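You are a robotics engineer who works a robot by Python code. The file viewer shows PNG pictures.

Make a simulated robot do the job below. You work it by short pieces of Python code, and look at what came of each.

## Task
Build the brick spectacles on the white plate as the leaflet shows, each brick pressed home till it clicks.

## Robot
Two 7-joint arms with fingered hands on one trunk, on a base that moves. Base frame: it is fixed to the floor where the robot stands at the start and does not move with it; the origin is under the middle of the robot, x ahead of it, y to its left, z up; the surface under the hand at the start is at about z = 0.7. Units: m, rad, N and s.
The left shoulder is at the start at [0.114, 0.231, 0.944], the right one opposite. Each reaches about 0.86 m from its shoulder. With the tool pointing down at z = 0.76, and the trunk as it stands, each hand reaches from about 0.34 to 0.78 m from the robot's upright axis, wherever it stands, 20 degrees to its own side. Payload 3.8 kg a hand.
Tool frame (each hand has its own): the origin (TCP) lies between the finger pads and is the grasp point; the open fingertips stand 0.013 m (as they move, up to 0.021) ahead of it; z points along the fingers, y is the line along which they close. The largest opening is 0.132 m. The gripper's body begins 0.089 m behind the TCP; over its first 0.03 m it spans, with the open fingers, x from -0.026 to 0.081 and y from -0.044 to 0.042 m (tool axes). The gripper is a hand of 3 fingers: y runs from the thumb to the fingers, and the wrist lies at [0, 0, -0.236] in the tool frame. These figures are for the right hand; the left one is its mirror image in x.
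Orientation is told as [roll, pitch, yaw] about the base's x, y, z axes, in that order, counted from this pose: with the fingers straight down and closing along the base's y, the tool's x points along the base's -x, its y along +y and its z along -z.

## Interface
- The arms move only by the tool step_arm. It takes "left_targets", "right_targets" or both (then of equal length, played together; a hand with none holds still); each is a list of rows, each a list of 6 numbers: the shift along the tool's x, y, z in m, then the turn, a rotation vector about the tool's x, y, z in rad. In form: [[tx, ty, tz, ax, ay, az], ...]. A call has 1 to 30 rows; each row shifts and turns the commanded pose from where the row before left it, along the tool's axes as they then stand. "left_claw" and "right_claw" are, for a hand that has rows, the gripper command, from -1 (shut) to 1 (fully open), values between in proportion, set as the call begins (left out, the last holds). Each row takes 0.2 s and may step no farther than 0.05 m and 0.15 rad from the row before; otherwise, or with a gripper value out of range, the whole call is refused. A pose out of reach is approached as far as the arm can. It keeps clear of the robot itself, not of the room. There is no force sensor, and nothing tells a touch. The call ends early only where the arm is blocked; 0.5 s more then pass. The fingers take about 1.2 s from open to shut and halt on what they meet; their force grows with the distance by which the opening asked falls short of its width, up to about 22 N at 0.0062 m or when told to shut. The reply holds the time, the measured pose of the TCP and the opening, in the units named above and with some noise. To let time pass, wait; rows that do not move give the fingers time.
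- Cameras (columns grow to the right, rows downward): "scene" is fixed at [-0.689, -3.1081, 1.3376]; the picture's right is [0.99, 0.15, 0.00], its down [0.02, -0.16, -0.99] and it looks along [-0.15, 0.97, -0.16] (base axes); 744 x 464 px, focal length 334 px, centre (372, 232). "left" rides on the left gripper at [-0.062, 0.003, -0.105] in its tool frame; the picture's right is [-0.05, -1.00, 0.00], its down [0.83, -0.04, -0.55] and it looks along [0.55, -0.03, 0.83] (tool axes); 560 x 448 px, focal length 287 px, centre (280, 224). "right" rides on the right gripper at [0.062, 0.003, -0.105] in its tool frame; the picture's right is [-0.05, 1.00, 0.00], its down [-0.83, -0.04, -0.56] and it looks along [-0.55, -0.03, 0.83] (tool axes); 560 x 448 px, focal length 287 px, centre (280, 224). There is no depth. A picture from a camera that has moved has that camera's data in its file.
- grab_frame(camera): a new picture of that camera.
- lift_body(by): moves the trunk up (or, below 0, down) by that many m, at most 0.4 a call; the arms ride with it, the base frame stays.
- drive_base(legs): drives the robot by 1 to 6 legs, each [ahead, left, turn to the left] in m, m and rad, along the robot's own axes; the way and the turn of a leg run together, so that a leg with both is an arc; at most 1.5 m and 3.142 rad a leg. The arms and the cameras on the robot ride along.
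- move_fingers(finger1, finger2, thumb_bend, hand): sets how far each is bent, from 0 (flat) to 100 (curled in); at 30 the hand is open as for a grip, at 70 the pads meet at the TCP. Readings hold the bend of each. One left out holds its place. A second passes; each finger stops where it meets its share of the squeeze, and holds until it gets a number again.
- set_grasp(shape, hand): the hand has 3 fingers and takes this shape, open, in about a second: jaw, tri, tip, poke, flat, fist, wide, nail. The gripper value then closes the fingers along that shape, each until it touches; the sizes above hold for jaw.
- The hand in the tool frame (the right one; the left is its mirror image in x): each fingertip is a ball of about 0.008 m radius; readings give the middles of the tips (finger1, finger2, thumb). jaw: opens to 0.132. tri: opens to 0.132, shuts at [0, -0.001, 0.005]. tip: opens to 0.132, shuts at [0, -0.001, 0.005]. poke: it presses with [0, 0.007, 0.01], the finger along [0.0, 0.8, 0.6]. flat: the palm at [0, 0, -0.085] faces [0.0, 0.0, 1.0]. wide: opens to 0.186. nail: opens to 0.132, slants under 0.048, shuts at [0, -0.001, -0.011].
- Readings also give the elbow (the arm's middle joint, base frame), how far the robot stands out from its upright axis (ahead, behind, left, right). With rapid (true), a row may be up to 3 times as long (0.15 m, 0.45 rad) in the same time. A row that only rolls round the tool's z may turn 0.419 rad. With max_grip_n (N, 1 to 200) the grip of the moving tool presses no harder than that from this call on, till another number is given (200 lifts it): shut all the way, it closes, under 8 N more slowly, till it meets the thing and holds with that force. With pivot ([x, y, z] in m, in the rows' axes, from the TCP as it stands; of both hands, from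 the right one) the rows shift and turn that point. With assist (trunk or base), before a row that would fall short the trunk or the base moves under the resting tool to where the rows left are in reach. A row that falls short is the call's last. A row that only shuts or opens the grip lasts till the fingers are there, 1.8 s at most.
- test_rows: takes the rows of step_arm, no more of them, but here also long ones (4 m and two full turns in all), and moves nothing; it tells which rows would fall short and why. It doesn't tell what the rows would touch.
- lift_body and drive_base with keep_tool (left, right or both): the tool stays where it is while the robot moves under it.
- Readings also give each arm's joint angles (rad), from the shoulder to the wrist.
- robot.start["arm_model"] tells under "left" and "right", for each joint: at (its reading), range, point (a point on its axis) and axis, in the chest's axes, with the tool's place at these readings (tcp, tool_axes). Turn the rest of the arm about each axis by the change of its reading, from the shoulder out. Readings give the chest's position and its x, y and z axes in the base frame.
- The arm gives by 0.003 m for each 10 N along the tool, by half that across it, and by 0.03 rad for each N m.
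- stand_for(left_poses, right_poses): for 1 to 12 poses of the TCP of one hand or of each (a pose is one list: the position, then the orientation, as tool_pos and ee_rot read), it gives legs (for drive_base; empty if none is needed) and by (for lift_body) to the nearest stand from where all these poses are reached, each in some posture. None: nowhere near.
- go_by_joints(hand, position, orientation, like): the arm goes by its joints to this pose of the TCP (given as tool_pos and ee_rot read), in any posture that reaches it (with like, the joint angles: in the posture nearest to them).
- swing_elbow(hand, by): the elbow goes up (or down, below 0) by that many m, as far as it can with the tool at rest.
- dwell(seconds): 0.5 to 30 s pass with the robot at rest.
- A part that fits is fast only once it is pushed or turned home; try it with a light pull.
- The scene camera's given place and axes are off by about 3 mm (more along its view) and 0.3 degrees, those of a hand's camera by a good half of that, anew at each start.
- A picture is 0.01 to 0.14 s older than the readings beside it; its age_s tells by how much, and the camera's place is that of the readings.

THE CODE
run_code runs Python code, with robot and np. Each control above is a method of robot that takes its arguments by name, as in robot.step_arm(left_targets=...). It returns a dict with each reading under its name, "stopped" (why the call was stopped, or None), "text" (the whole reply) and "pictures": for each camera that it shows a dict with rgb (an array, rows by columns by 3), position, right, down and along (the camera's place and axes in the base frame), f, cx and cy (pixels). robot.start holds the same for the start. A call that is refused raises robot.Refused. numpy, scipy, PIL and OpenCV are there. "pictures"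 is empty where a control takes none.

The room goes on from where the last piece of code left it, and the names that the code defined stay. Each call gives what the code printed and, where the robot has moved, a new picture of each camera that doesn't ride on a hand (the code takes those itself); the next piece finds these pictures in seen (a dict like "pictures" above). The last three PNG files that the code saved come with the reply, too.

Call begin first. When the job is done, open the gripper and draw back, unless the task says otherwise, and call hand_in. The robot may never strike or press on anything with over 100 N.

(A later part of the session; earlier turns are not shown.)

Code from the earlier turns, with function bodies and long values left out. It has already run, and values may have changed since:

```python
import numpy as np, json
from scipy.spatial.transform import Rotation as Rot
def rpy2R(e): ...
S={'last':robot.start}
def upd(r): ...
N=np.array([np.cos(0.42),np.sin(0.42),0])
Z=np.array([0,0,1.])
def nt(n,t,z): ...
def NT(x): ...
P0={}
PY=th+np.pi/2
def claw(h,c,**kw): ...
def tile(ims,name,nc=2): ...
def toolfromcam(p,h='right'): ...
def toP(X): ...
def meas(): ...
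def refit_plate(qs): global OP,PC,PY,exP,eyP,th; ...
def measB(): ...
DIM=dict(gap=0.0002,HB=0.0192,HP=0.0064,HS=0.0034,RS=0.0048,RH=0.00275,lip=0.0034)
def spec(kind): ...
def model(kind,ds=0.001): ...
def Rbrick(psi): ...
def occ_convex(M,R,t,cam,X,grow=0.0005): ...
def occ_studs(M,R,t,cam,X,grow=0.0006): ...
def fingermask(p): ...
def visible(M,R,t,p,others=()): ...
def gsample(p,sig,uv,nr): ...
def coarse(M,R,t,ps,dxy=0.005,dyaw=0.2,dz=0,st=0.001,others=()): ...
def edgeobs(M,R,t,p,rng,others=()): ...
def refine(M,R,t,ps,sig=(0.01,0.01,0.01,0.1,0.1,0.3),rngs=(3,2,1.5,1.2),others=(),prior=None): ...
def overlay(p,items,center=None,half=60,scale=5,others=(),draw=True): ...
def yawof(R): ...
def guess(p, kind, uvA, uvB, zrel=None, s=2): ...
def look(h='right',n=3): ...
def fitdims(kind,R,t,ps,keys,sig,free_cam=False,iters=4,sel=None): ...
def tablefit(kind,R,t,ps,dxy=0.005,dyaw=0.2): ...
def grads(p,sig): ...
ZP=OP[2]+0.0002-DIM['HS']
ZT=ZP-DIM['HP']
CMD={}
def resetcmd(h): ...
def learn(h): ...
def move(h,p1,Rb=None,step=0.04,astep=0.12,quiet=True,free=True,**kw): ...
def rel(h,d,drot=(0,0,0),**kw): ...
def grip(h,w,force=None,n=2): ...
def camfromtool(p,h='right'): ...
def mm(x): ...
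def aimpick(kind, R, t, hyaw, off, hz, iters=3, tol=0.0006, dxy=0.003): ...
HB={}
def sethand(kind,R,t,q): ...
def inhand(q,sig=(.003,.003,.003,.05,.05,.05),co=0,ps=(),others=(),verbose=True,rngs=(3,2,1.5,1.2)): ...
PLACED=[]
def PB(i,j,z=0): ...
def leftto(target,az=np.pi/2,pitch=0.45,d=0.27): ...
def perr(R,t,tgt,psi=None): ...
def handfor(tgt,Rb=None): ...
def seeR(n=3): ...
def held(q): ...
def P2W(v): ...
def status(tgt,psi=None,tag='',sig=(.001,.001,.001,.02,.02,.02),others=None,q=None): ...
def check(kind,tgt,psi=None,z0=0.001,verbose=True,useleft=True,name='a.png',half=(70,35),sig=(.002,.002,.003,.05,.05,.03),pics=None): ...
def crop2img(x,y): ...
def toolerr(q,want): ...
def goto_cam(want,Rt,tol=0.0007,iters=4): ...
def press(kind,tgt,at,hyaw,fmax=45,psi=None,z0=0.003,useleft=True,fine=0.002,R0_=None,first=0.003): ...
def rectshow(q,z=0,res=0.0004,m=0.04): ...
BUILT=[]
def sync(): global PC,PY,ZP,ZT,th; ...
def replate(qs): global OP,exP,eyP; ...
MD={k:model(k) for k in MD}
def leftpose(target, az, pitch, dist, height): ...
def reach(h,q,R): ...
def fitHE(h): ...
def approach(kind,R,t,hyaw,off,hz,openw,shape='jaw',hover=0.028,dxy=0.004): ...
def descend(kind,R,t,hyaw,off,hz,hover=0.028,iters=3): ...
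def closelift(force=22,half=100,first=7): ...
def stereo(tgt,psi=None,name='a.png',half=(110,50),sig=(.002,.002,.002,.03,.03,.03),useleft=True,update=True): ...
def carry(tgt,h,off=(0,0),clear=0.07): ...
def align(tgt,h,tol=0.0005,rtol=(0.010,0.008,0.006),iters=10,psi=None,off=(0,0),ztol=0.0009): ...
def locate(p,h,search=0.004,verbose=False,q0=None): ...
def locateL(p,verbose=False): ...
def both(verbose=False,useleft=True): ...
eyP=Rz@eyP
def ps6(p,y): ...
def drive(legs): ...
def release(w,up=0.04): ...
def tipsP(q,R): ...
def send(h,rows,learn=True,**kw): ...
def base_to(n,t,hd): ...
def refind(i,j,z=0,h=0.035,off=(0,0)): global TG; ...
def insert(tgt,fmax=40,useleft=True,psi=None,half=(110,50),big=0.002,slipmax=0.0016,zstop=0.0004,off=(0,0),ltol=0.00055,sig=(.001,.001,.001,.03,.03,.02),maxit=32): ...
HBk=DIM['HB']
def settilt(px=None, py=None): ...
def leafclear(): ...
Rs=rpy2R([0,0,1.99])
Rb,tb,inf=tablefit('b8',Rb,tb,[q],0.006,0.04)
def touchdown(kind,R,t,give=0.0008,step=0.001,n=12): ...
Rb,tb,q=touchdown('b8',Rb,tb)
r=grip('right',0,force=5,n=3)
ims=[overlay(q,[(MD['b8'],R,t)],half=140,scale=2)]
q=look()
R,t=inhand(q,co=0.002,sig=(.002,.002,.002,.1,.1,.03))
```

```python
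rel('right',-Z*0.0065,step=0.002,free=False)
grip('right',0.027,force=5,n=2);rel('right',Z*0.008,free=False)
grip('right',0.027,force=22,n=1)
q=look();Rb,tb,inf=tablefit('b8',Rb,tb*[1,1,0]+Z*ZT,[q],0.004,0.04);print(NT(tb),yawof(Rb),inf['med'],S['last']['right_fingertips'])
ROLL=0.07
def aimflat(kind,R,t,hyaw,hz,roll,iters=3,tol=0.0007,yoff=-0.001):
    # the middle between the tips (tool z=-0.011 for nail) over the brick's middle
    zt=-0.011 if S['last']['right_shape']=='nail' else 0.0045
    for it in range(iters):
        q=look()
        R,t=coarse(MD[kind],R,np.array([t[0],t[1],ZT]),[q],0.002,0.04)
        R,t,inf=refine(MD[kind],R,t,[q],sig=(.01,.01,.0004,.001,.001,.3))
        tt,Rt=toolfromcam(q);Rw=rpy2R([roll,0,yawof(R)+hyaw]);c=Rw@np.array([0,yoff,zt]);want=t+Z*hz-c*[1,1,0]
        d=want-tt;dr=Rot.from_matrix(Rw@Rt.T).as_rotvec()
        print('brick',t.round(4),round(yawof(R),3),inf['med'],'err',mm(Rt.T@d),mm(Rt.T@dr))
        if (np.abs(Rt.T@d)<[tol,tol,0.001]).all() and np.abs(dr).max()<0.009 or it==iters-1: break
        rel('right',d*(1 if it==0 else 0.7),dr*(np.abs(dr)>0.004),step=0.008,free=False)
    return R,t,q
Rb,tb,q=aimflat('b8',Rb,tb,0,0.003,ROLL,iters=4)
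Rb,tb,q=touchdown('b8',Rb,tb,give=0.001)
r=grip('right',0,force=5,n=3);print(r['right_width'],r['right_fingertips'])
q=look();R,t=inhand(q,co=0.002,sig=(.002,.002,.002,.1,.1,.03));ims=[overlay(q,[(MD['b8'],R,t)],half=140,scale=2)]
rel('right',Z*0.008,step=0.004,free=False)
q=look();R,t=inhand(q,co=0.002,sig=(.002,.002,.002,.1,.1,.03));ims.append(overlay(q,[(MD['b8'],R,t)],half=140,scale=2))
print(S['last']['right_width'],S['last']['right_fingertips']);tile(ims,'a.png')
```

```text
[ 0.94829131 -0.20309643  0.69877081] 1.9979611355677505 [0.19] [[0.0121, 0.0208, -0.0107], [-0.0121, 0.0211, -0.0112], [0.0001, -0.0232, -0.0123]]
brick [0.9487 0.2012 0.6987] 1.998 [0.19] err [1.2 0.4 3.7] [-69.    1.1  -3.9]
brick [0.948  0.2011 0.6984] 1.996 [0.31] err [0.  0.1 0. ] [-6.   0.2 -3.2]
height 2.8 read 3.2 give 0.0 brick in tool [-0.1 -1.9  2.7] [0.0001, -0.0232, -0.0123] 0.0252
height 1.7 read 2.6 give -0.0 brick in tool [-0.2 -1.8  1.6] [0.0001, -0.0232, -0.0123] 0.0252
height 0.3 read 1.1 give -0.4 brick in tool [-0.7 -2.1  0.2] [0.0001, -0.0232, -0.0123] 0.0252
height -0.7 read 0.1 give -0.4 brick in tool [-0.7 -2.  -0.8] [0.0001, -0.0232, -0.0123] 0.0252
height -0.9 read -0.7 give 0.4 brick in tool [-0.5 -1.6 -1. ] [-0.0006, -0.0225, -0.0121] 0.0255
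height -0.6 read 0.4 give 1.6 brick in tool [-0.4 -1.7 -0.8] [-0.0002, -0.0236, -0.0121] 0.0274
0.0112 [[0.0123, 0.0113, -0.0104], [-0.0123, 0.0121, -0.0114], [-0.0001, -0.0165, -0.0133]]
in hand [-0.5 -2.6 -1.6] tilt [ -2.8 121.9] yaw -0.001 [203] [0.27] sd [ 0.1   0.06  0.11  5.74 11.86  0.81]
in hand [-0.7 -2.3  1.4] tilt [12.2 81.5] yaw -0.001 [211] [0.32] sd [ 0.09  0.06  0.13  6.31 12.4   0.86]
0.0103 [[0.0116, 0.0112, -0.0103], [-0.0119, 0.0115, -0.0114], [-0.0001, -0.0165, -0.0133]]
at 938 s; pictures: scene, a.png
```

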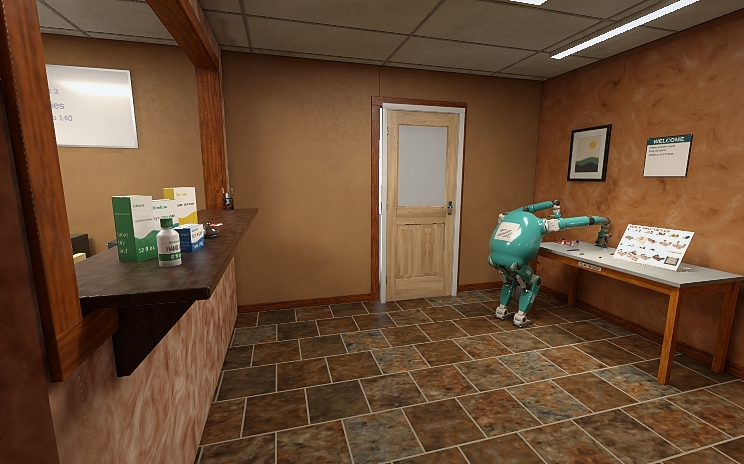

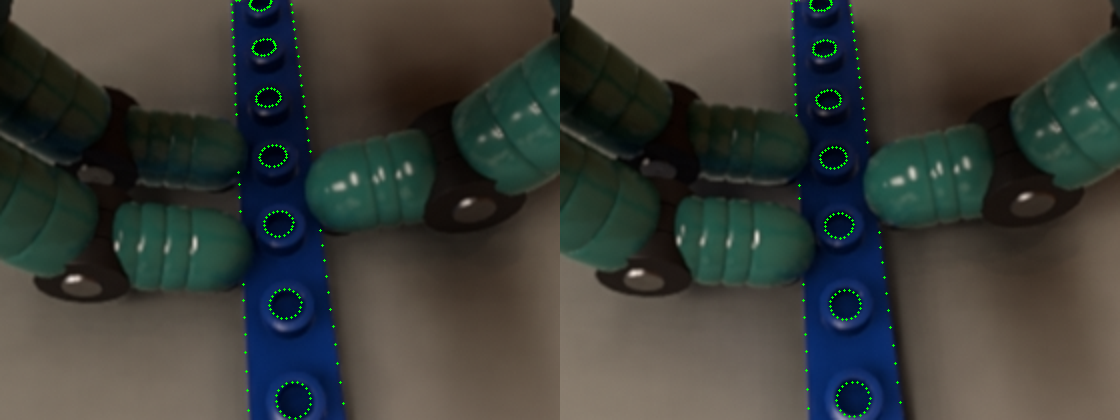

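```python
for k in range(3):
    rel('right',Z*0.012,step=0.006,free=False)
    q=look();R,t=inhand(q,sig=(.002,.002,.002,.1,.1,.03));print('above table',mm(t[2]-ZT),S['last']['right_width'])
overlay(q,[(MD['b8'],R,t)],half=200,scale=2.4).save('a.png')
```

```text
in hand [-0.7 -2.6  0.7] tilt [ -4.9 133.2] yaw -0.002 [201] [0.2] sd [ 0.09  0.06  0.11  5.49 11.06  0.76]
above table 17.8 0.0103
in hand [-0.7 -2.6  0.5] tilt [ -8.5 130.9] yaw -0.0 [203] [0.19] sd [ 0.09  0.05  0.11  5.7  12.    0.74]
above table 30.2 0.0103
in hand [-0.7 -2.1  0.6] tilt [-3.2 38. ] yaw 0.001 [207] [0.17] sd [ 0.09  0.05  0.11  5.46 11.45  0.71]
above table 41.8 0.0103
at 943 s; pictures: scene, a.png
```

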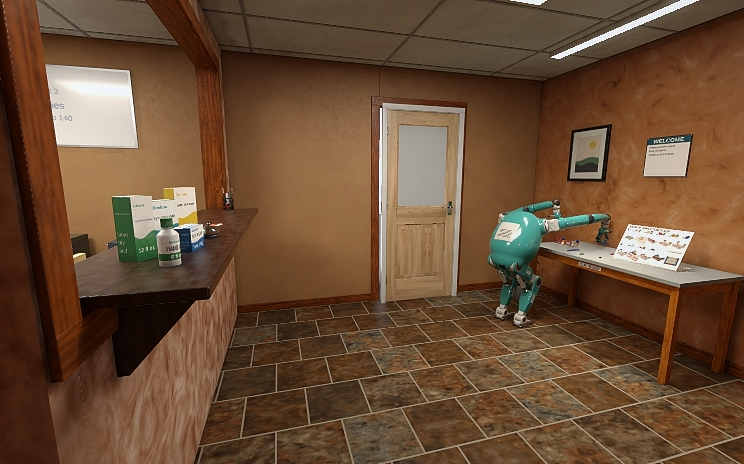

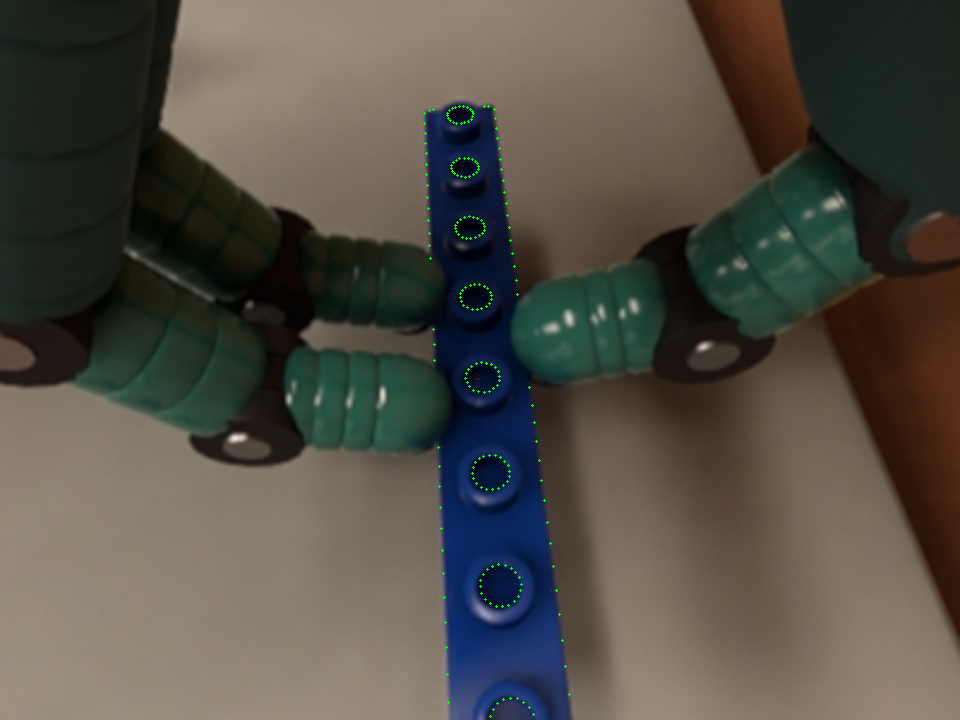

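```python
settilt(0.0,0.08)
def carry(tgt,h,off=(0,0),clear=0.07,step=0.04,astep=0.12):
    p=CMD['right'][0];zc=ZP+clear+HB['t'][2]
    if p[2]<zc: move('right',[p[0],p[1],zc],step=min(step,0.02))
    q,Rt=handfor(tgt+P2W([off[0],off[1],h]))
    move('right',[q[0],q[1],max(zc,q[2])],Rt,step=step,astep=astep)
    move('right',q,Rt,step=min(step,0.02))
leftto(PB(1.5,3,0.025),az=2.45,pitch=0.3,d=0.31)
move('right',nt(0.88,-0.2,ZT+0.07),step=0.012)
TG=PB(0,3.5,2*HBk)
carry(TG,0.02,clear=0.065,step=0.015,astep=0.06)
qr,ql,R,t=stereo(TG,half=(220,75),name='b.png',sig=(.002,.002,.002,.03,.05,.02));print(qr['nin'],ql['nin'])
```

```text
t 944.1 left [0.5082 0.349  0.8419] [-0.001  0.305  3.047] w 0.1854 stopped None
in hand [-0.9 -2.2  1.3] tilt [ 2.1 39.8] yaw 0.002 [211, 193] [0.25, 0.27] sd [0.06 0.07 0.07 8.11 5.63 0.75]
err [ 0.3  0.8 18.5] rot [ 4.8 41.4  3.1] plate [-1.4  0.2 -0.2]
30 28
at 952 s; pictures: scene, b.png
```

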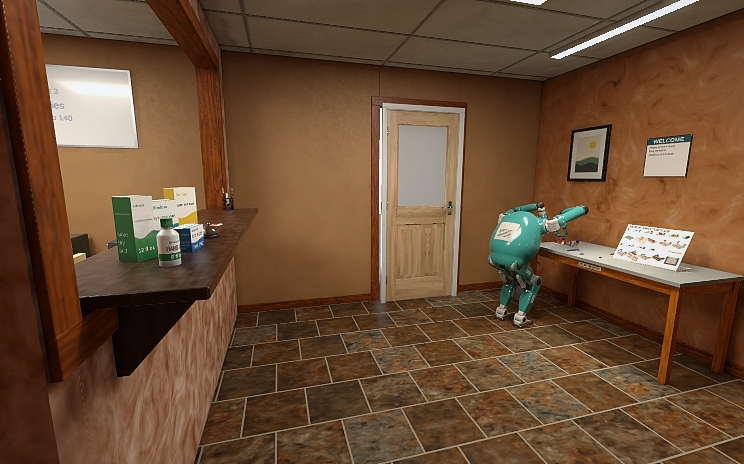

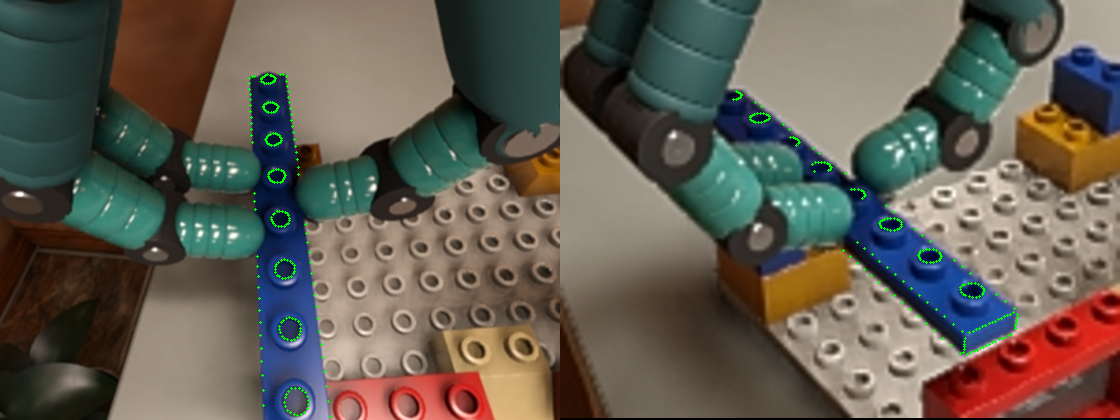

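```python
SG=(.001,.001,.001,.01,.03,.01)
q,ok=align(TG,0.008,rtol=(0.007,0.02,0.005),off=(0,0.0001),tol=0.0007)
qr,ql,R,t=stereo(TG,name=None,sig=SG)
q,ok=align(TG,0.006,rtol=(0.007,0.02,0.005),off=(0,0.0001))
assert ok
e,r=insert(TG,fmax=9,half=(200,75),big=0.001,zstop=0.0004,slipmax=0.0015,sig=SG,off=(0,0.0001))
```

```text
aligned 2 err [-0.3  0.2 -0.5] rot [-6.2 -0.7  2.5] studs 25 plate [-0.3 -0.4 -0.1]
in hand [-0.9 -2.   1.9] tilt [11.3 61.7] yaw 0.005 [209, 194] [0.19, 0.23] sd [0.05 0.06 0.07 6.32 4.35 0.69]
err [-0.6  0.3  6.9] rot [  4.5 -23.3   4.8] plate [-0.5 -0.4 -0.4]
aligned 6 err [-0.2 -0.2 -0.1] rot [ 5.6  1.5 -3.3] studs 25 plate [-0.5  0.  -0.5]
F 1 hand [-0.2 -0.1  5. ] brick [-0.4 -0.   4.7] [-17.   0.  -0.] [0.23, 0.23] plate [-0.4 -1.2  0.4] w 0.0089
F 1 hand [-0.1  0.   3.7] brick [-0.4  0.   3.6] [-5. -8. -2.] [0.24, 0.24] plate [-0.3  1.  -1. ] w 0.009
F 3 hand [-0.3 -0.   3.2] brick [-0.2 -0.   2.9] [2. 1. 0.] [0.27, 0.25] plate [ 0.1  0.4 -1.1] w 0.0084
F 8 hand [-0.3 -0.1  3.4] brick [-0.1 -0.1  3.2] [5. 0. 0.] [0.25, 0.21] plate [ 0.2  0.  -0.6] w 0.0085
at 968 s; pictures: scene, a.png
```

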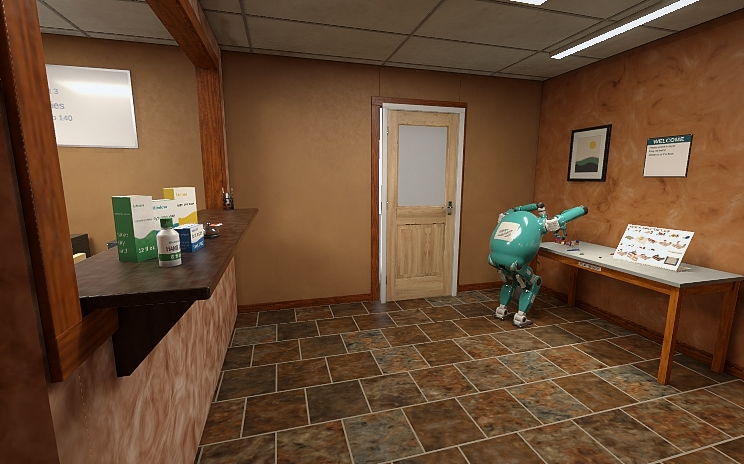

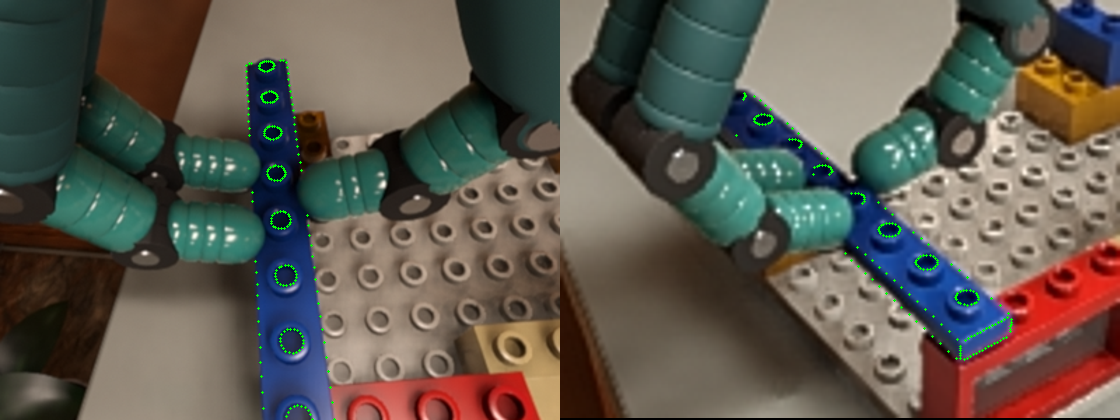

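```python
release(0.032,0.04)
upd(robot.set_grasp(shape='jaw',hand='right'))
R,t,e,r=check('b8',TG,z0=0.003,half=(170,75),name='b.png',sig=(.002,.002,.003,.03,.03,.02))
assert e[2]<0.0038 and np.abs(e[:2]).max()<0.001 and abs(r[2])<0.01
grip('right',0,force=22)
ims=press('b8',TG,(0.0005,0.016),0,fmax=27,z0=0.003,fine=0.002)
```

```text
R err [-0.2 -0.2  3.2] rot [ 4.3 -8.5  0.6] [245] [0.21] sd [ 0.1  0.1  0.2 10.7  8.2  0.9]
L err [0.3 0.6 2.2] rot [ 8.  -7.9 -2.4] [293] [0.19] sd [ 1.1  0.1  0.8 11.1  9.2  3.8]
all err [-0.2 -0.2  3. ] rot [  8.3 -14.2   0.1] [244, 291] [0.21, 0.23] sd [0.1 0.1 0.1 8.3 5.6 0.8]
at [ 0.2 -0.  -0.4] 45
F 4 tool [-0.3  0.2  4.7] brick [-0.  -0.2  3.1] [ 10. -24.   0.] [120, 210] [0.37, 0.24] plate [-0.7  0.3 -0.3]
F 8 tool [-0.5  0.2  4.2] brick [-0.  -0.4  3.1] [  8. -15.  -0.] [116, 208] [0.27, 0.26] plate [-0.7  0.3 -0.5]
F 11 tool [-0.3  0.3  3. ] brick [-0.1 -0.5  2.9] [ 4. 52. -0.] [99, 203] [0.35, 0.28] plate [ 0.1 -0.3  0.3]
F 13 tool [0.3 0.2 1.5] brick [-0.3  0.2  1.7] [  0. 216.  -2.] [122, 202] [0.21, 0.25] plate [-0.6 -0.1 -0.7]
F 18 tool [0.2 0.2 1.1] brick [-0.3  0.2  1.6] [ -0. 230.  -2.] [125, 201] [0.18, 0.22] plate [-0.7  0.2  0.3]
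F 24 tool [-0.4  0.2  0.9] brick [-0.4 -0.3  1.9] [  3. 223.  -1.] [119, 193] [0.22, 0.22] plate [-0.3  0.1  0.3]
at 990 s; pictures: scene, b.png
```

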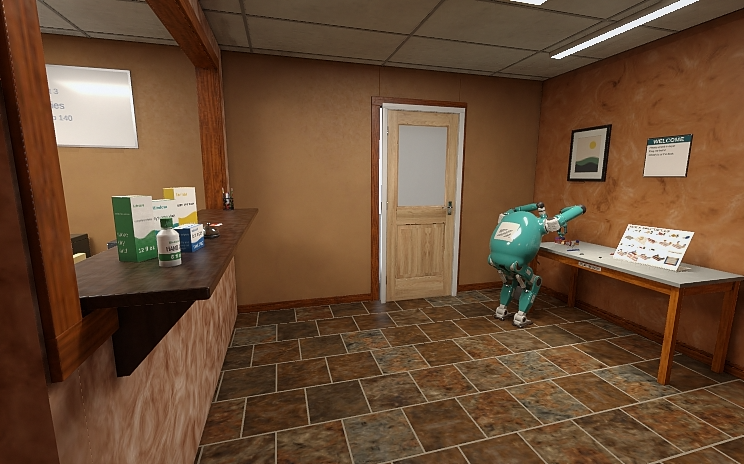

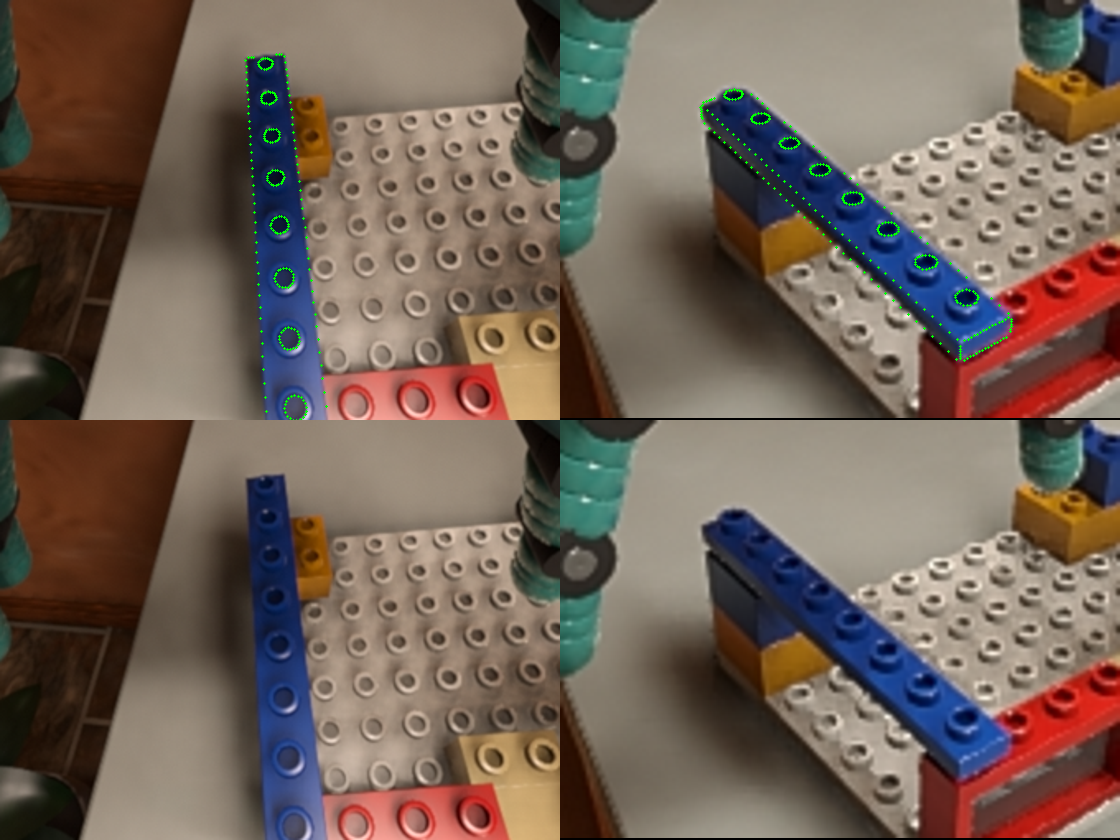

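```python
tile(ims,'b.png')
rel('right',Z*0.025)
M=MD['b8'];qr,ql=both()
R,t,inf=refine(M,Rot.from_rotvec(0.2*eyP).as_matrix()@Rbrick(PY),TG+Z*0.0017,[qr,ql],sig=(.002,.002,.003,.05,.2,.02),others=PLACED);print([mm(x) for x in perr(R,t,TG)],inf['med'],S['last']['right_fingertips'])
overlay(ql,[(M,R,t)],half=75,scale=6,draw=False).save('a.png')
```

```text
[array([-0.5, -0.3,  1.8]), array([  1.1, 233. ,  -2.3])] [0.27, 0.23] [[0.0125, -0.0014, 0.0029], [-0.0122, -0.001, 0.0029], [0.0001, -0.0031, 0.0027]]
at 992 s; pictures: scene, b.png, a.png
```

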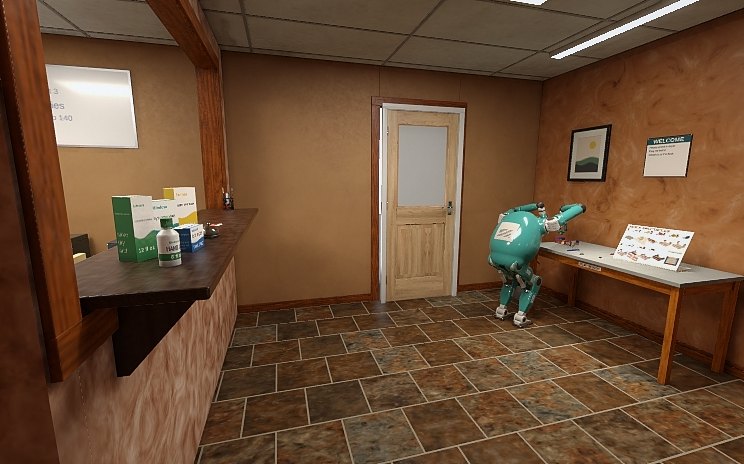

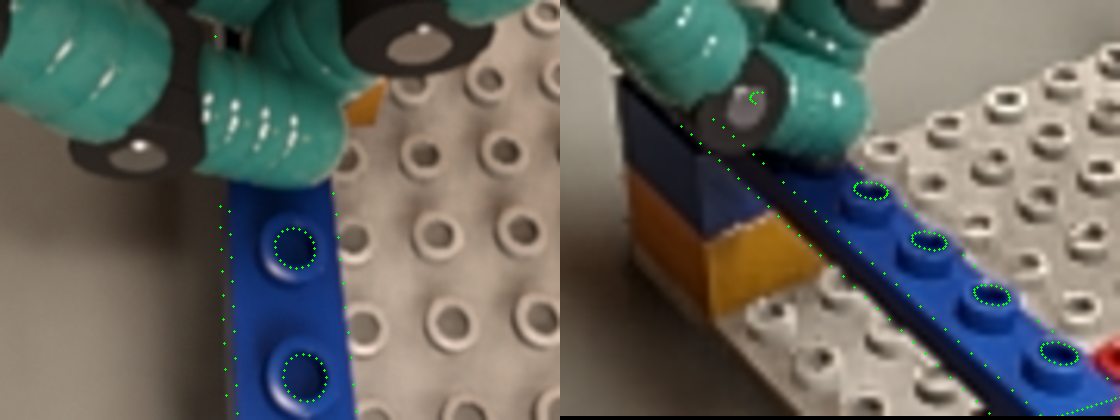

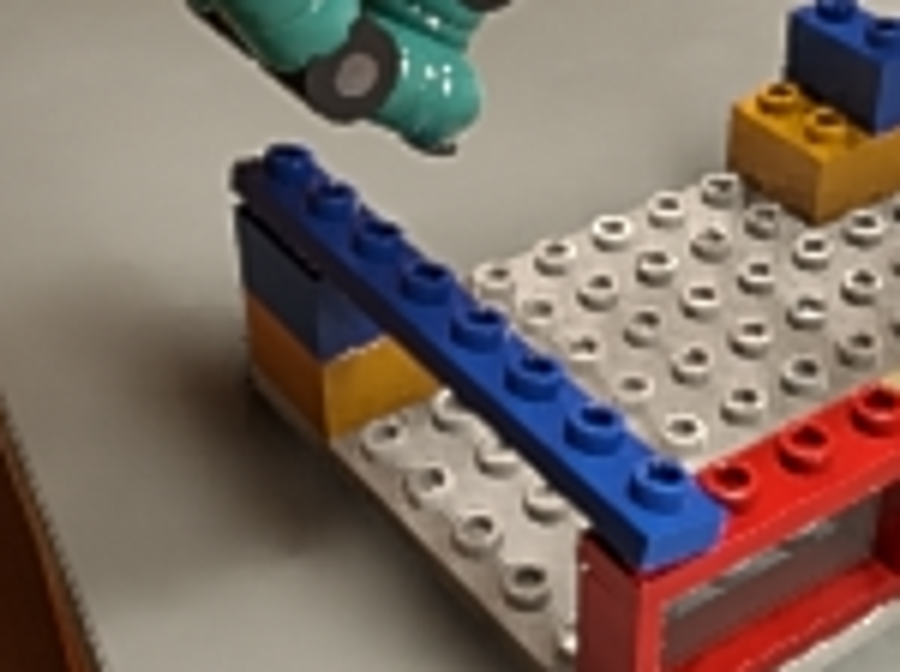

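```python
def press(kind,tgt,at,hyaw,fmax=45,z0=0.003,useleft=True,fine=0.002,R0_=None,first=0.003,rollstop=None,half=(90,45),tol=0.0006):
    M=MD[kind];top=M['h']+(DIM['HS'] if kind!='tile' else 0)
    Rt=rpy2R([0,0,PY+hyaw]);tips=np.array(S['last']['right_fingertips']);print('tips y',mm(tips[:,1]),'z',mm(tips[:,2]))
    base=tgt+P2W([at[0],at[1],top+0.0085+tips[:,2].max()])-Rt[:,1]*tips[:,1].mean()
    oth=[o for o in PLACED if np.linalg.norm(o[2]-tgt)>0.003]
    PLACED.append((M,Rbrick(PY),tgt+Z*z0))
    try:
        q=goto_cam(base+Z*(z0+0.004),Rt,tol=tol,iters=6)
        free=(CMD['right'][0]-toolfromcam(q)[0])[2];F=0;R=Rbrick(PY) if R0_ is None else R0_;t=tgt+Z*z0
        for k in range(20):
            rel('right',-Z*(first if k==0 else fine),free=False,step=0.002)
            qr,ql=both(useleft=useleft);e=toolerr(qr,base);F=(free-(CMD['right'][0]-toolfromcam(qr)[0])[2])/0.0003
            R,t,inf=refine(M,R,t,[qr,ql] if useleft else [qr],sig=(.0005,.0005,.003,.1,.1,.01),others=oth,rngs=(4,3,2,1.2),prior=(Rbrick(PY),tgt+Z*z0/2));eb,rb=perr(R,t,tgt)
            tp=np.array(S['last']['right_fingertips'])
            print('F %.0f'%F,'tool',mm(e),'brick',mm(eb),mm(rb).round(),inf['med'],'plate',mm(qr['shift']),'tips',mm(tp[:,1]))
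            if F>fmax-fine/0.0006 or np.linalg.norm(qr['shift'])>0.004: break
            if rollstop and np.abs(rb[:2]).max()>rollstop and F>5: print('rolling');break
        IMS=[overlay(q,[(M,R,t)],half=h,scale=280/h,others=oth) for q,h in zip([qr,ql] if useleft else [qr],half)]
        rel('right',Z*(max(F,0)*0.0003+0.004),free=False,step=0.005)
    finally: PLACED.pop()
    return IMS
replate([qr]);TG=PB(0,3.5,2*HBk)
ims=press('b8',TG,(-0.0017,0.016),0,fmax=30,z0=0.002,fine=0.002,R0_=Rot.from_rotvec(0.22*eyP).as_matrix()@Rbrick(PY));tile(ims,'b.png')
```

```text
plate moved [ 0.7 -0.3 -0.4] turned -0.0009
tips y [-1.4 -1.  -3.1] z [2.9 2.9 2.7]
at [-0.2 -0.5  0.3] 44
F 3 tool [0.6 0.7 4.3] brick [-0.5 -0.3  2. ] [  3. 245.  -2.] [0.33, 0.23] plate [-0.8 -0.9  0.7] tips [-1.4 -1.  -3.1]
F 9 tool [1.1 0.6 4. ] brick [-0.4 -0.2  1.9] [  4. 238.  -2.] [0.2, 0.2] plate [-0.2 -1.5  0.8] tips [-1.4 -1.  -3.1]
F 15 tool [1.1 0.6 3.9] brick [-0.4 -0.3  1.9] [  3. 235.  -2.] [0.21, 0.23] plate [-0.3 -1.6  0.8] tips [-1.4 -1.  -3.4]
F 18 tool [0.1 0.7 2.8] brick [ 0.1 -0.5  1. ] [ 2. 26. -0.] [0.44, 0.25] plate [-0.6 -0.6  0.3] tips [-1.4 -1.  -3.4]
F 22 tool [-0.5  0.7  2. ] brick [-0.1 -0.4  0.2] [ 6. 13. -0.] [0.42, 0.28] plate [-0.1 -0.7  0.3] tips [-1.4 -1.  -3.4]
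F 28 tool [-0.4  0.6  1.9] brick [-0.2 -0.4  0.3] [ 3. 26. -1.] [0.45, 0.25] plate [-0.3 -0.3 -0.3] tips [-1.4 -1.  -3.4]
at 1002 s; pictures: scene, b.png
```

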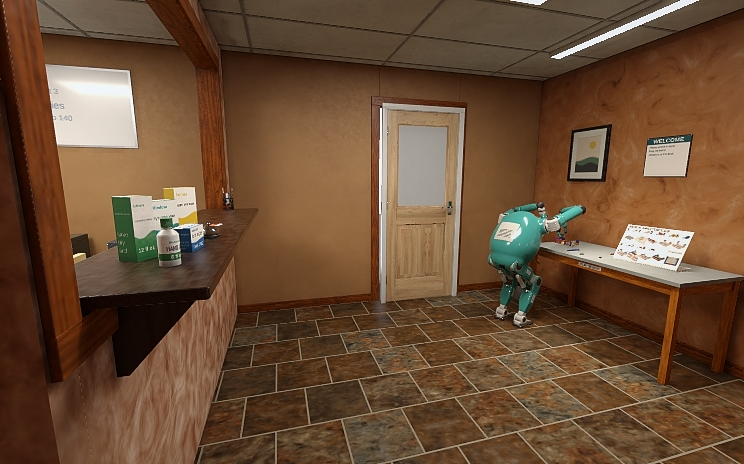

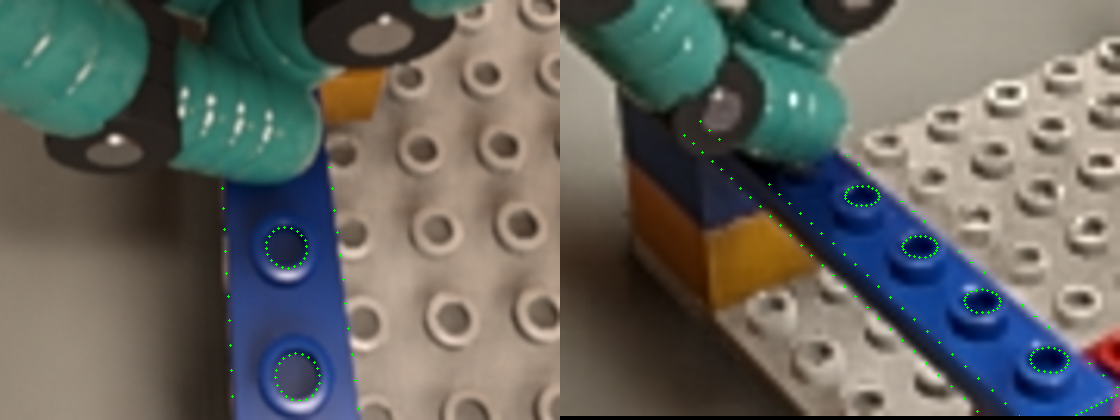

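```python
ims=press('b8',TG,(-0.0008,0.048),0,fmax=30,z0=0.0005,fine=0.003)
rel('right',Z*0.004)
ims=press('b8',TG,(-0.0008,-0.048),0,fmax=26,z0=0.0005,fine=0.003)
move('right',TG+Z*0.06,rpy2R([0,0,PY]));grip('right',0.07)
BUILT.append(('b8',0,3.5,2*HBk));sync()
R,t,e,r=check('b8',TG,z0=0.0,half=(170,75),sig=(.002,.002,.003,.03,.03,.02))
```

```text
tips y [-1.4 -1.  -3.4] z [2.9 2.9 1. ]
at [0.4 0.  0.2] 37
F 2 tool [ 0.5 -0.   2.4] brick [-0.1 -0.4 -0. ] [ 1. 27. -2.] [0.52, 0.24] plate [-0.8 -0.1 -0.1] tips [-1.4 -1.  -3.4]
F 12 tool [0.6 0.1 2.3] brick [ 0.1 -0.4 -0.1] [ 0.  8. -1.] [0.33, 0.28] plate [-0.7 -0.1  0.1] tips [-1.4 -1.  -3.4]
F 21 tool [ 0.6 -0.   2. ] brick [ 0.1 -0.4  0.1] [ 0.  9. -1.] [0.35, 0.27] plate [-1.1  0.3  0.7] tips [-1.4 -1.  -3.4]
F 31 tool [0.5 0.  1.9] brick [-0.1 -0.5  0.1] [-1. 22.  1.] [0.42, 0.24] plate [-1.1  0.3  0.7] tips [-1.4 -1.  -3.4]
tips y [-1.4 -1.  -3.4] z [2.9 2.9 1. ]
at [ 0.   0.1 -0. ] 17
left 18 15 0.066 [-1.7 -0.8 -0.1]
F 3 tool [0.1 0.3 2.3] brick [-0.1  0.5 -0.2] [-4. 11. -1.] [0.21, 0.29] plate [-0.3  0.2  0.4] tips [-1.4 -1.  -3.4]
left 17 17 0.082 [-1.9 -1.3 -1.2]
F 12 tool [0.1 0.3 2.1] brick [-0.1  0.7 -0.4] [-1.  1. -1.] [0.19, 0.25] plate [0.1 0.2 0.4] tips [-1.4 -1.  -3.4]
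left 19 17 0.076 [-1.1 -1.2 -2.3]
F 21 tool [0.1 0.3 1.9] brick [-0.1  0.7 -0.5] [-0. -2. -1.] [0.19, 0.41] plate [0.3 0.3 0.4] tips [-1.4 -1.  -3.4]
R err [-0.2  0.3 -0.7] rot [ 4.8 22.8  1.3] [254] [0.21] sd [ 0.1  0.1  0.2 11.8  9.   1. ]
L err [ 0.5  0.9 -0.9] rot [ 4.9 23.8 -1.2] [248] [0.23] sd [ 1.2  0.2  0.9 12.3 10.2  5.1]
all err [-0.3 -0.1 -0.1] rot [ 3.8 24.3  0.8] [256, 250] [0.19, 0.22] sd [0.1 0.1 0.1 8.6 5.9 0.9]
at 1022 s; pictures: scene, a.png
```

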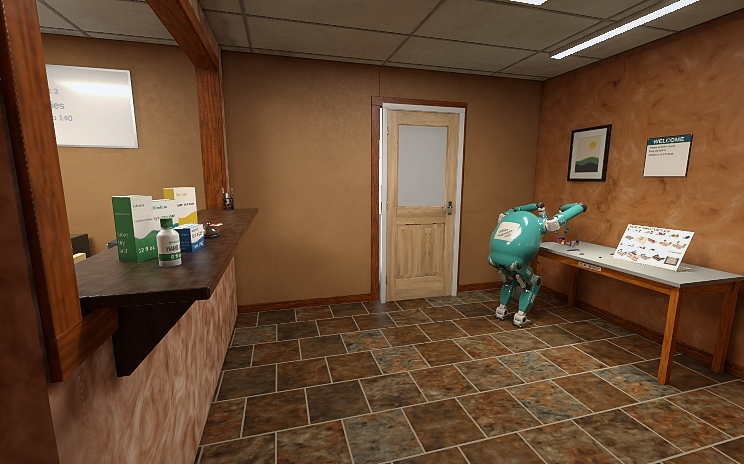

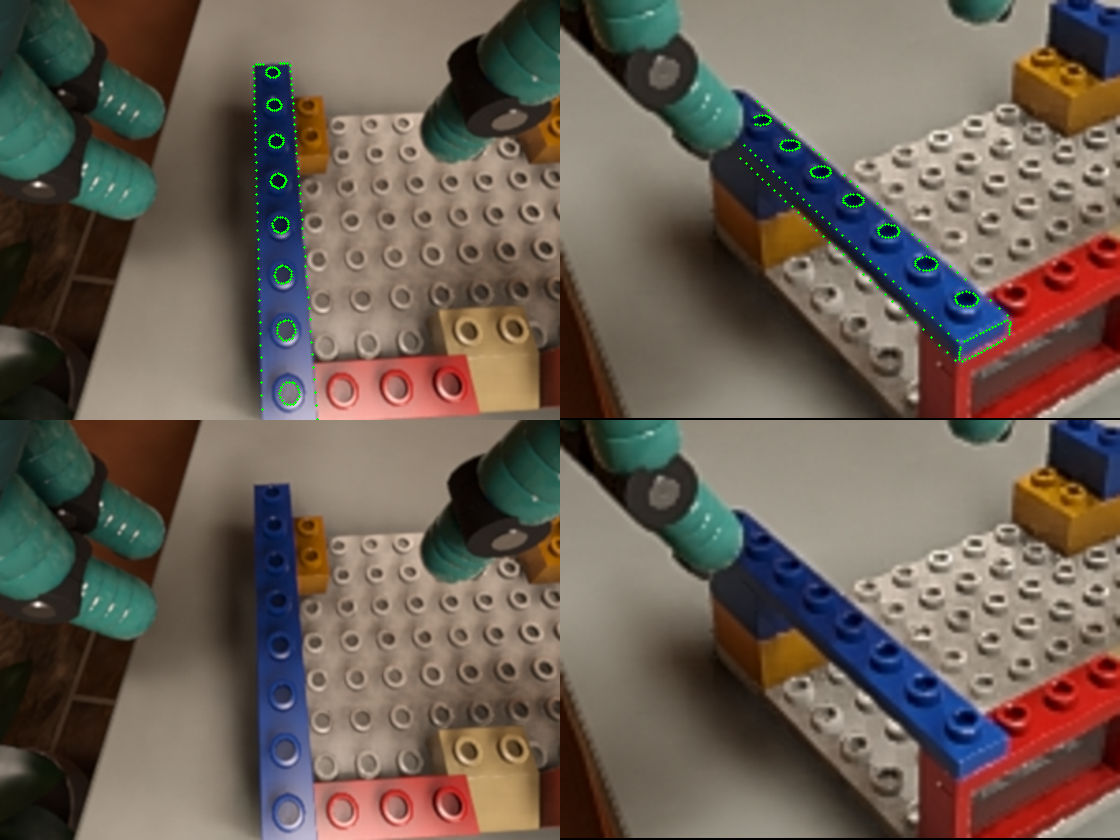

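```python
replate([seeR()])
rel('right',Z*0.02)
tb=(P0['b8a0']+P0['b8a1'])/2;tb[2]=ZT;Rb=Rbrick(0.412)
Rs=rpy2R([ROLL,0,0.412])
ok=reach('right',tb+Z*0.09,Rs) and reach('right',tb-Z*0.004,Rs);print(ok)
if not ok:
    rel('left',Z*0.03);base_to(0.05,-0.04,0.70)
    assert reach('right',tb+Z*0.09,Rs) and reach('right',tb-Z*0.004,Rs)
def flatpick(kind,Rb,tb,hyaw,dyaw=0.08,half=140,dxy=0.006):
    Rs=rpy2R([ROLL,0,yawof(Rb)+hyaw])
    move('right',tb+Z*0.11,Rs)
    if S['last']['right_shape']!='nail': upd(robot.set_grasp(shape='nail',hand='right'))
    grip('right',0.027,force=22)
    move('right',tb+Z*0.04,Rs,step=0.02)
    q=look();Rb,tb,inf=tablefit(kind,Rb,tb,[q],dxy,dyaw);print(NT(tb).round(4),yawof(Rb),inf['med'])
    overlay(q,[(MD[kind],Rb,tb)],half=half,scale=280/half).save('b.png')
    assert inf['med'][0]<0.45
    Rb,tb,q=aimflat(kind,Rb,tb,hyaw,0.02,ROLL,iters=2,tol=0.001)
    Rb,tb,q=aimflat(kind,Rb,tb,hyaw,0.003,ROLL,iters=4)
    return Rb,tb,q
def flatgrip(kind,Rb,tb,half=140,force=5):
    Rb,tb,q=touchdown(kind,Rb,tb,give=0.0009)
    r=grip('right',0,force=force,n=3);print(r['right_width'],r['right_fingertips'])
    q=look();R,t=inhand(q,co=0.002,sig=(.002,.002,.002,.05,.05,.03));ims=[overlay(q,[(MD[kind],R,t)],half=half,scale=280/half)]
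    for dz in (0.008,0.02):
        rel('right',Z*dz,step=0.005,free=False)
        q=look();R,t=inhand(q,co=0.002,sig=(.002,.002,.002,.05,.05,.03));print('above table',mm(t[2]-ZT),S['last']['right_width'])
    ims.append(overlay(q,[(MD[kind],R,t)],half=half,scale=280/half));tile(ims,'a.png')
Rb,tb,q=flatpick('b8',Rb,tb,0,half=180)
flatgrip('b8',Rb,tb)
```

```text
plate moved [-0.4  0.2 -0.1] turned 0.0009
right hand would fall short: row 4 (row 4: joint 2, 4 at its end (1 is at the shoulder); short by 0.008 m and 0.0 rad; another posture of the arm reaches the last pose; w
False
[0.065, -0.0223, 0.698] None [ 0.05  -0.047  0.   ]
[ 0.5846 -0.2449  0.698 ] 0.41600567611488515 [0.3]
brick [0.6336 0.0147 0.6982] 0.416 [0.29] err [ 0.2  1.7 20.4] [-1.  -2.9 -1.9]
brick [0.634  0.0144 0.6973] 0.416 [0.29] err [ 0.4 -1.2  1.2] [-1.  -2.9 -2. ]
brick [0.6339 0.0145 0.6973] 0.416 [0.3] err [ 0.4 -2.3 18.2] [-1.  -2.9 -2. ]
brick [0.6339 0.0136 0.6982] 0.416 [0.26] err [ 0.8  1.1 -1. ] [-1.  -2.9 -1.9]
brick [0.6344 0.0148 0.6983] 0.416 [0.27] err [ 0.5 -0.   0.5] [-1.  -2.9 -2.1]
height 3.4 read 3.6 give 0.0 brick in tool [ 0.4 -2.   3.2] [0.0, -0.0231, -0.0114] 0.0278
height 2.5 read 2.3 give 0.0 brick in tool [ 0.4 -1.9  2.3] [0.0, -0.0231, -0.0114] 0.0278
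height 1.4 read 1.3 give -0.1 brick in tool [ 0.1 -0.9  1.3] [0.0, -0.0231, -0.0114] 0.0278
height 0.8 read 0.0 give 0.4 brick in tool [ 0.2 -0.7  0.7] [-0.0003, -0.0232, -0.012] 0.0278
height -0.4 read -1.0 give 0.2 brick in tool [ 0.1 -0.5 -0.4] [-0.0001, -0.0231, -0.0133] 0.0276
height 0.4 read 0.5 give 2.0 brick in tool [ 0.3 -0.7  0.3] [-0.0004, -0.0227, -0.012] 0.0269
0.0106 [[0.0113, 0.0111, -0.0105], [-0.0121, 0.0108, -0.0111], [-0.0002, -0.0158, -0.013]]
in hand [ 0.4 -2.9 -0.3] tilt [12.2 80.3] yaw -0.014 [227] [0.31] sd [ 0.05  0.09  0.11 10.57  5.15  0.75]
in hand [ 2.  -2.5  0.4] tilt [-10.7  61.5] yaw -0.008 [217] [0.38] sd [ 0.16  0.13  0.27 11.46  5.65  0.9 ]
above table 4.5 0.0089
in hand [ 1.7 -2.8  1.3] tilt [-8.5  0.1] yaw -0.021 [212] [0.24] sd [0.12 0.09 0.2  9.48 5.04 0.75]
above table 24.6 0.0068
at 1052 s; pictures: scene, b.png, a.png
```

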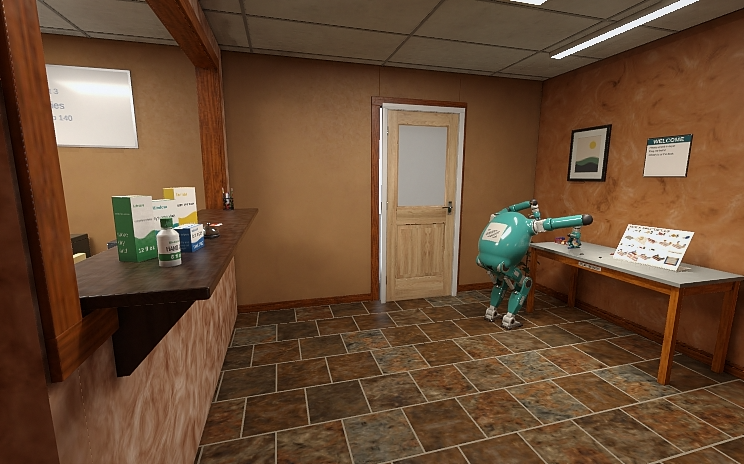

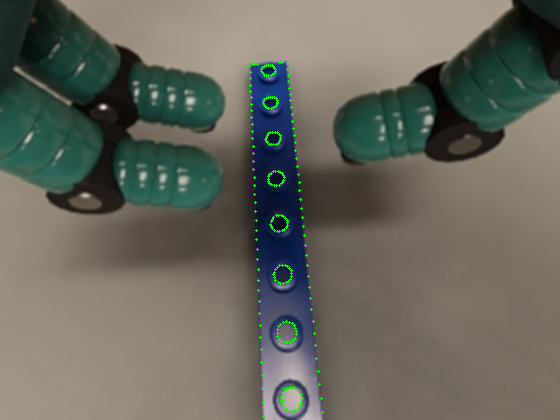

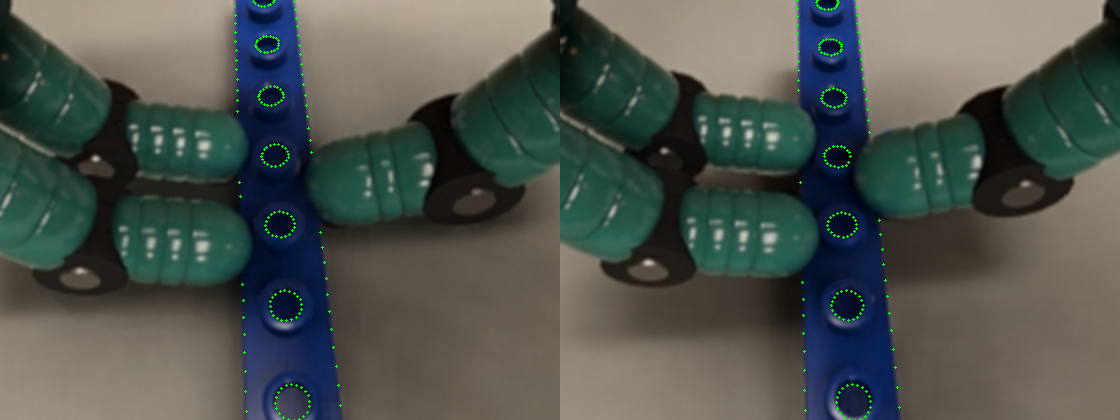

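```python
rel('right',-Z*0.0235,step=0.008,free=False)
q=look();R,t=inhand(q,co=0.002,sig=(.002,.002,.002,.05,.05,.03));print('above table',mm(t[2]-ZT),S['last']['right_width'])
if t[2]-ZT>0.001: rel('right',-Z*(t[2]-ZT),free=False)
grip('right',0.03,force=5,n=2);rel('right',Z*0.05,step=0.015,free=False)
Rb,tb=Rbrick(yawof(R)),np.array([t[0],t[1],ZT])
upd(robot.set_grasp(shape='jaw',hand='right'));r=grip('right',0.026,force=22);print(r['right_fingertips'])
ROLLJ=0.03
Rb,tb,q=aimflat('b8',Rb,tb,0,0.03,ROLLJ,iters=2,tol=0.001,yoff=0)
Rb,tb,q=aimflat('b8',Rb,tb,0,0.0175,ROLLJ,iters=4,yoff=0)
def touchdown(kind,R,t,give=0.0008,step=0.001,n=12,hmax=0.002):
    cs=[]
    for k in range(n):
        if k: rel('right',-Z*step,free=False)
        q=look()
        R,t,inf=refine(MD[kind],R,t,[q],sig=(.01,.01,.01,.002,.002,.1),rngs=(4,3,2,1.2))
        tt,Rt=toolfromcam(q);hgt=tt[2]-t[2];c=CMD['right'][0][2]-ZT-(hgt+tt[2]-ZT)/2
        if k<3: cs.append(c)
        g=np.mean(cs)-c;tp=np.array(S['last']['right_fingertips'])
        print('height',mm(hgt),'read',mm(tt[2]-ZT),'give',mm(g),'brick in tool',mm(Rt.T@(t-tt)),'tips z',mm(tp[:,2]),S['last']['right_width'])
        if k>=3 and g>give and hgt<hmax: break
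    sethand(kind,R,t,q);return R,t,q
Rb,tb,q=touchdown('b8',Rb,tb,give=0.002,hmax=0.015)
overlay(q,[(MD['b8'],Rb,tb)],half=160,scale=2.4).save('a.png')
```

```text
in hand [ 0.3 -3.1  2.4] tilt [-0.7 35.6] yaw -0.02 [220] [0.31] sd [ 0.05  0.09  0.11 11.68  5.37  0.85]
above table -0.7 0.0072
[[0.0118, 0.0213, 0.0048], [-0.0119, 0.021, 0.0049], [0.0002, -0.0216, 0.0043]]
brick [0.6358 0.0101 0.6983] 0.4 [0.33] err [ 0.4 -9.4 21. ] [45.  -0.6 11.6]
brick [0.6365 0.0103 0.6977] 0.403 [0.31] err [ 0.  -0.2  0.9] [-5.   3.2 -5.5]
brick [0.6365 0.0102 0.6977] 0.403 [0.31] err [ 0.  -0.5 13.4] [-5.   3.2 -5.5]
brick [0.6365 0.01   0.698 ] 0.403 [0.27] err [ 0.3  1.1 -0.4] [-5.  -7.   0.7]
brick [0.6371 0.0098 0.6986] 0.404 [0.32] err [-0.1 -0.3 -0.2] [0.  3.9 2.3]
height 17.2 read 17.7 give 0.0 brick in tool [-0.1 -0.6 17.2] tips z [4.8 4.9 4. ] 0.0262
height 16.9 read 17.3 give 0.3 brick in tool [-0.1 -0.6 16.9] tips z [4.8 4.9 4. ] 0.0267
height 17.2 read 17.6 give 1.1 brick in tool [-0.1 -0.7 17.2] tips z [4.8 4.9 4. ] 0.0255
height 17.0 read 17.0 give 1.7 brick in tool [-0.1 -0.6 17. ] tips z [4.8 4.9 4. ] 0.0255
height 16.5 read 16.6 give 2.3 brick in tool [ 0.  -0.5 16.5] tips z [4.8 4.9 4. ] 0.0271
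height 17.1 read 16.3 give 3.4 brick in tool [-0.  -0.7 17.1] tips z [4.8 4.9 4. ] 0.0254
height 16.8 read 16.0 give 4.1 brick in tool [ 0.  -0.8 16.7] tips z [4.8 4.9 4. ] 0.0265
height 16.5 read 16.0 give 4.9 brick in tool [ 0.  -0.7 16.5] tips z [4.8 4.9 4. ] 0.0268
height 16.5 read 15.9 give 5.9 brick in tool [ 0.1 -0.6 16.5] tips z [4.8 4.9 4. ] 0.0269
height 17.2 read 16.9 give 7.7 brick in tool [ 0.1 -0.6 17.2] tips z [4.8 4.9 5.1] 0.0241
height 16.6 read 16.8 give 8.4 brick in tool [ 0.1 -0.2 16.6] tips z [4.8 4.9 4.3] 0.0258
height 16.8 read 16.5 give 9.3 brick in tool [ 0.1 -0.6 16.8] tips z [4.8 4.9 4.3] 0.0257
at 1079 s; pictures: scene, a.png
```

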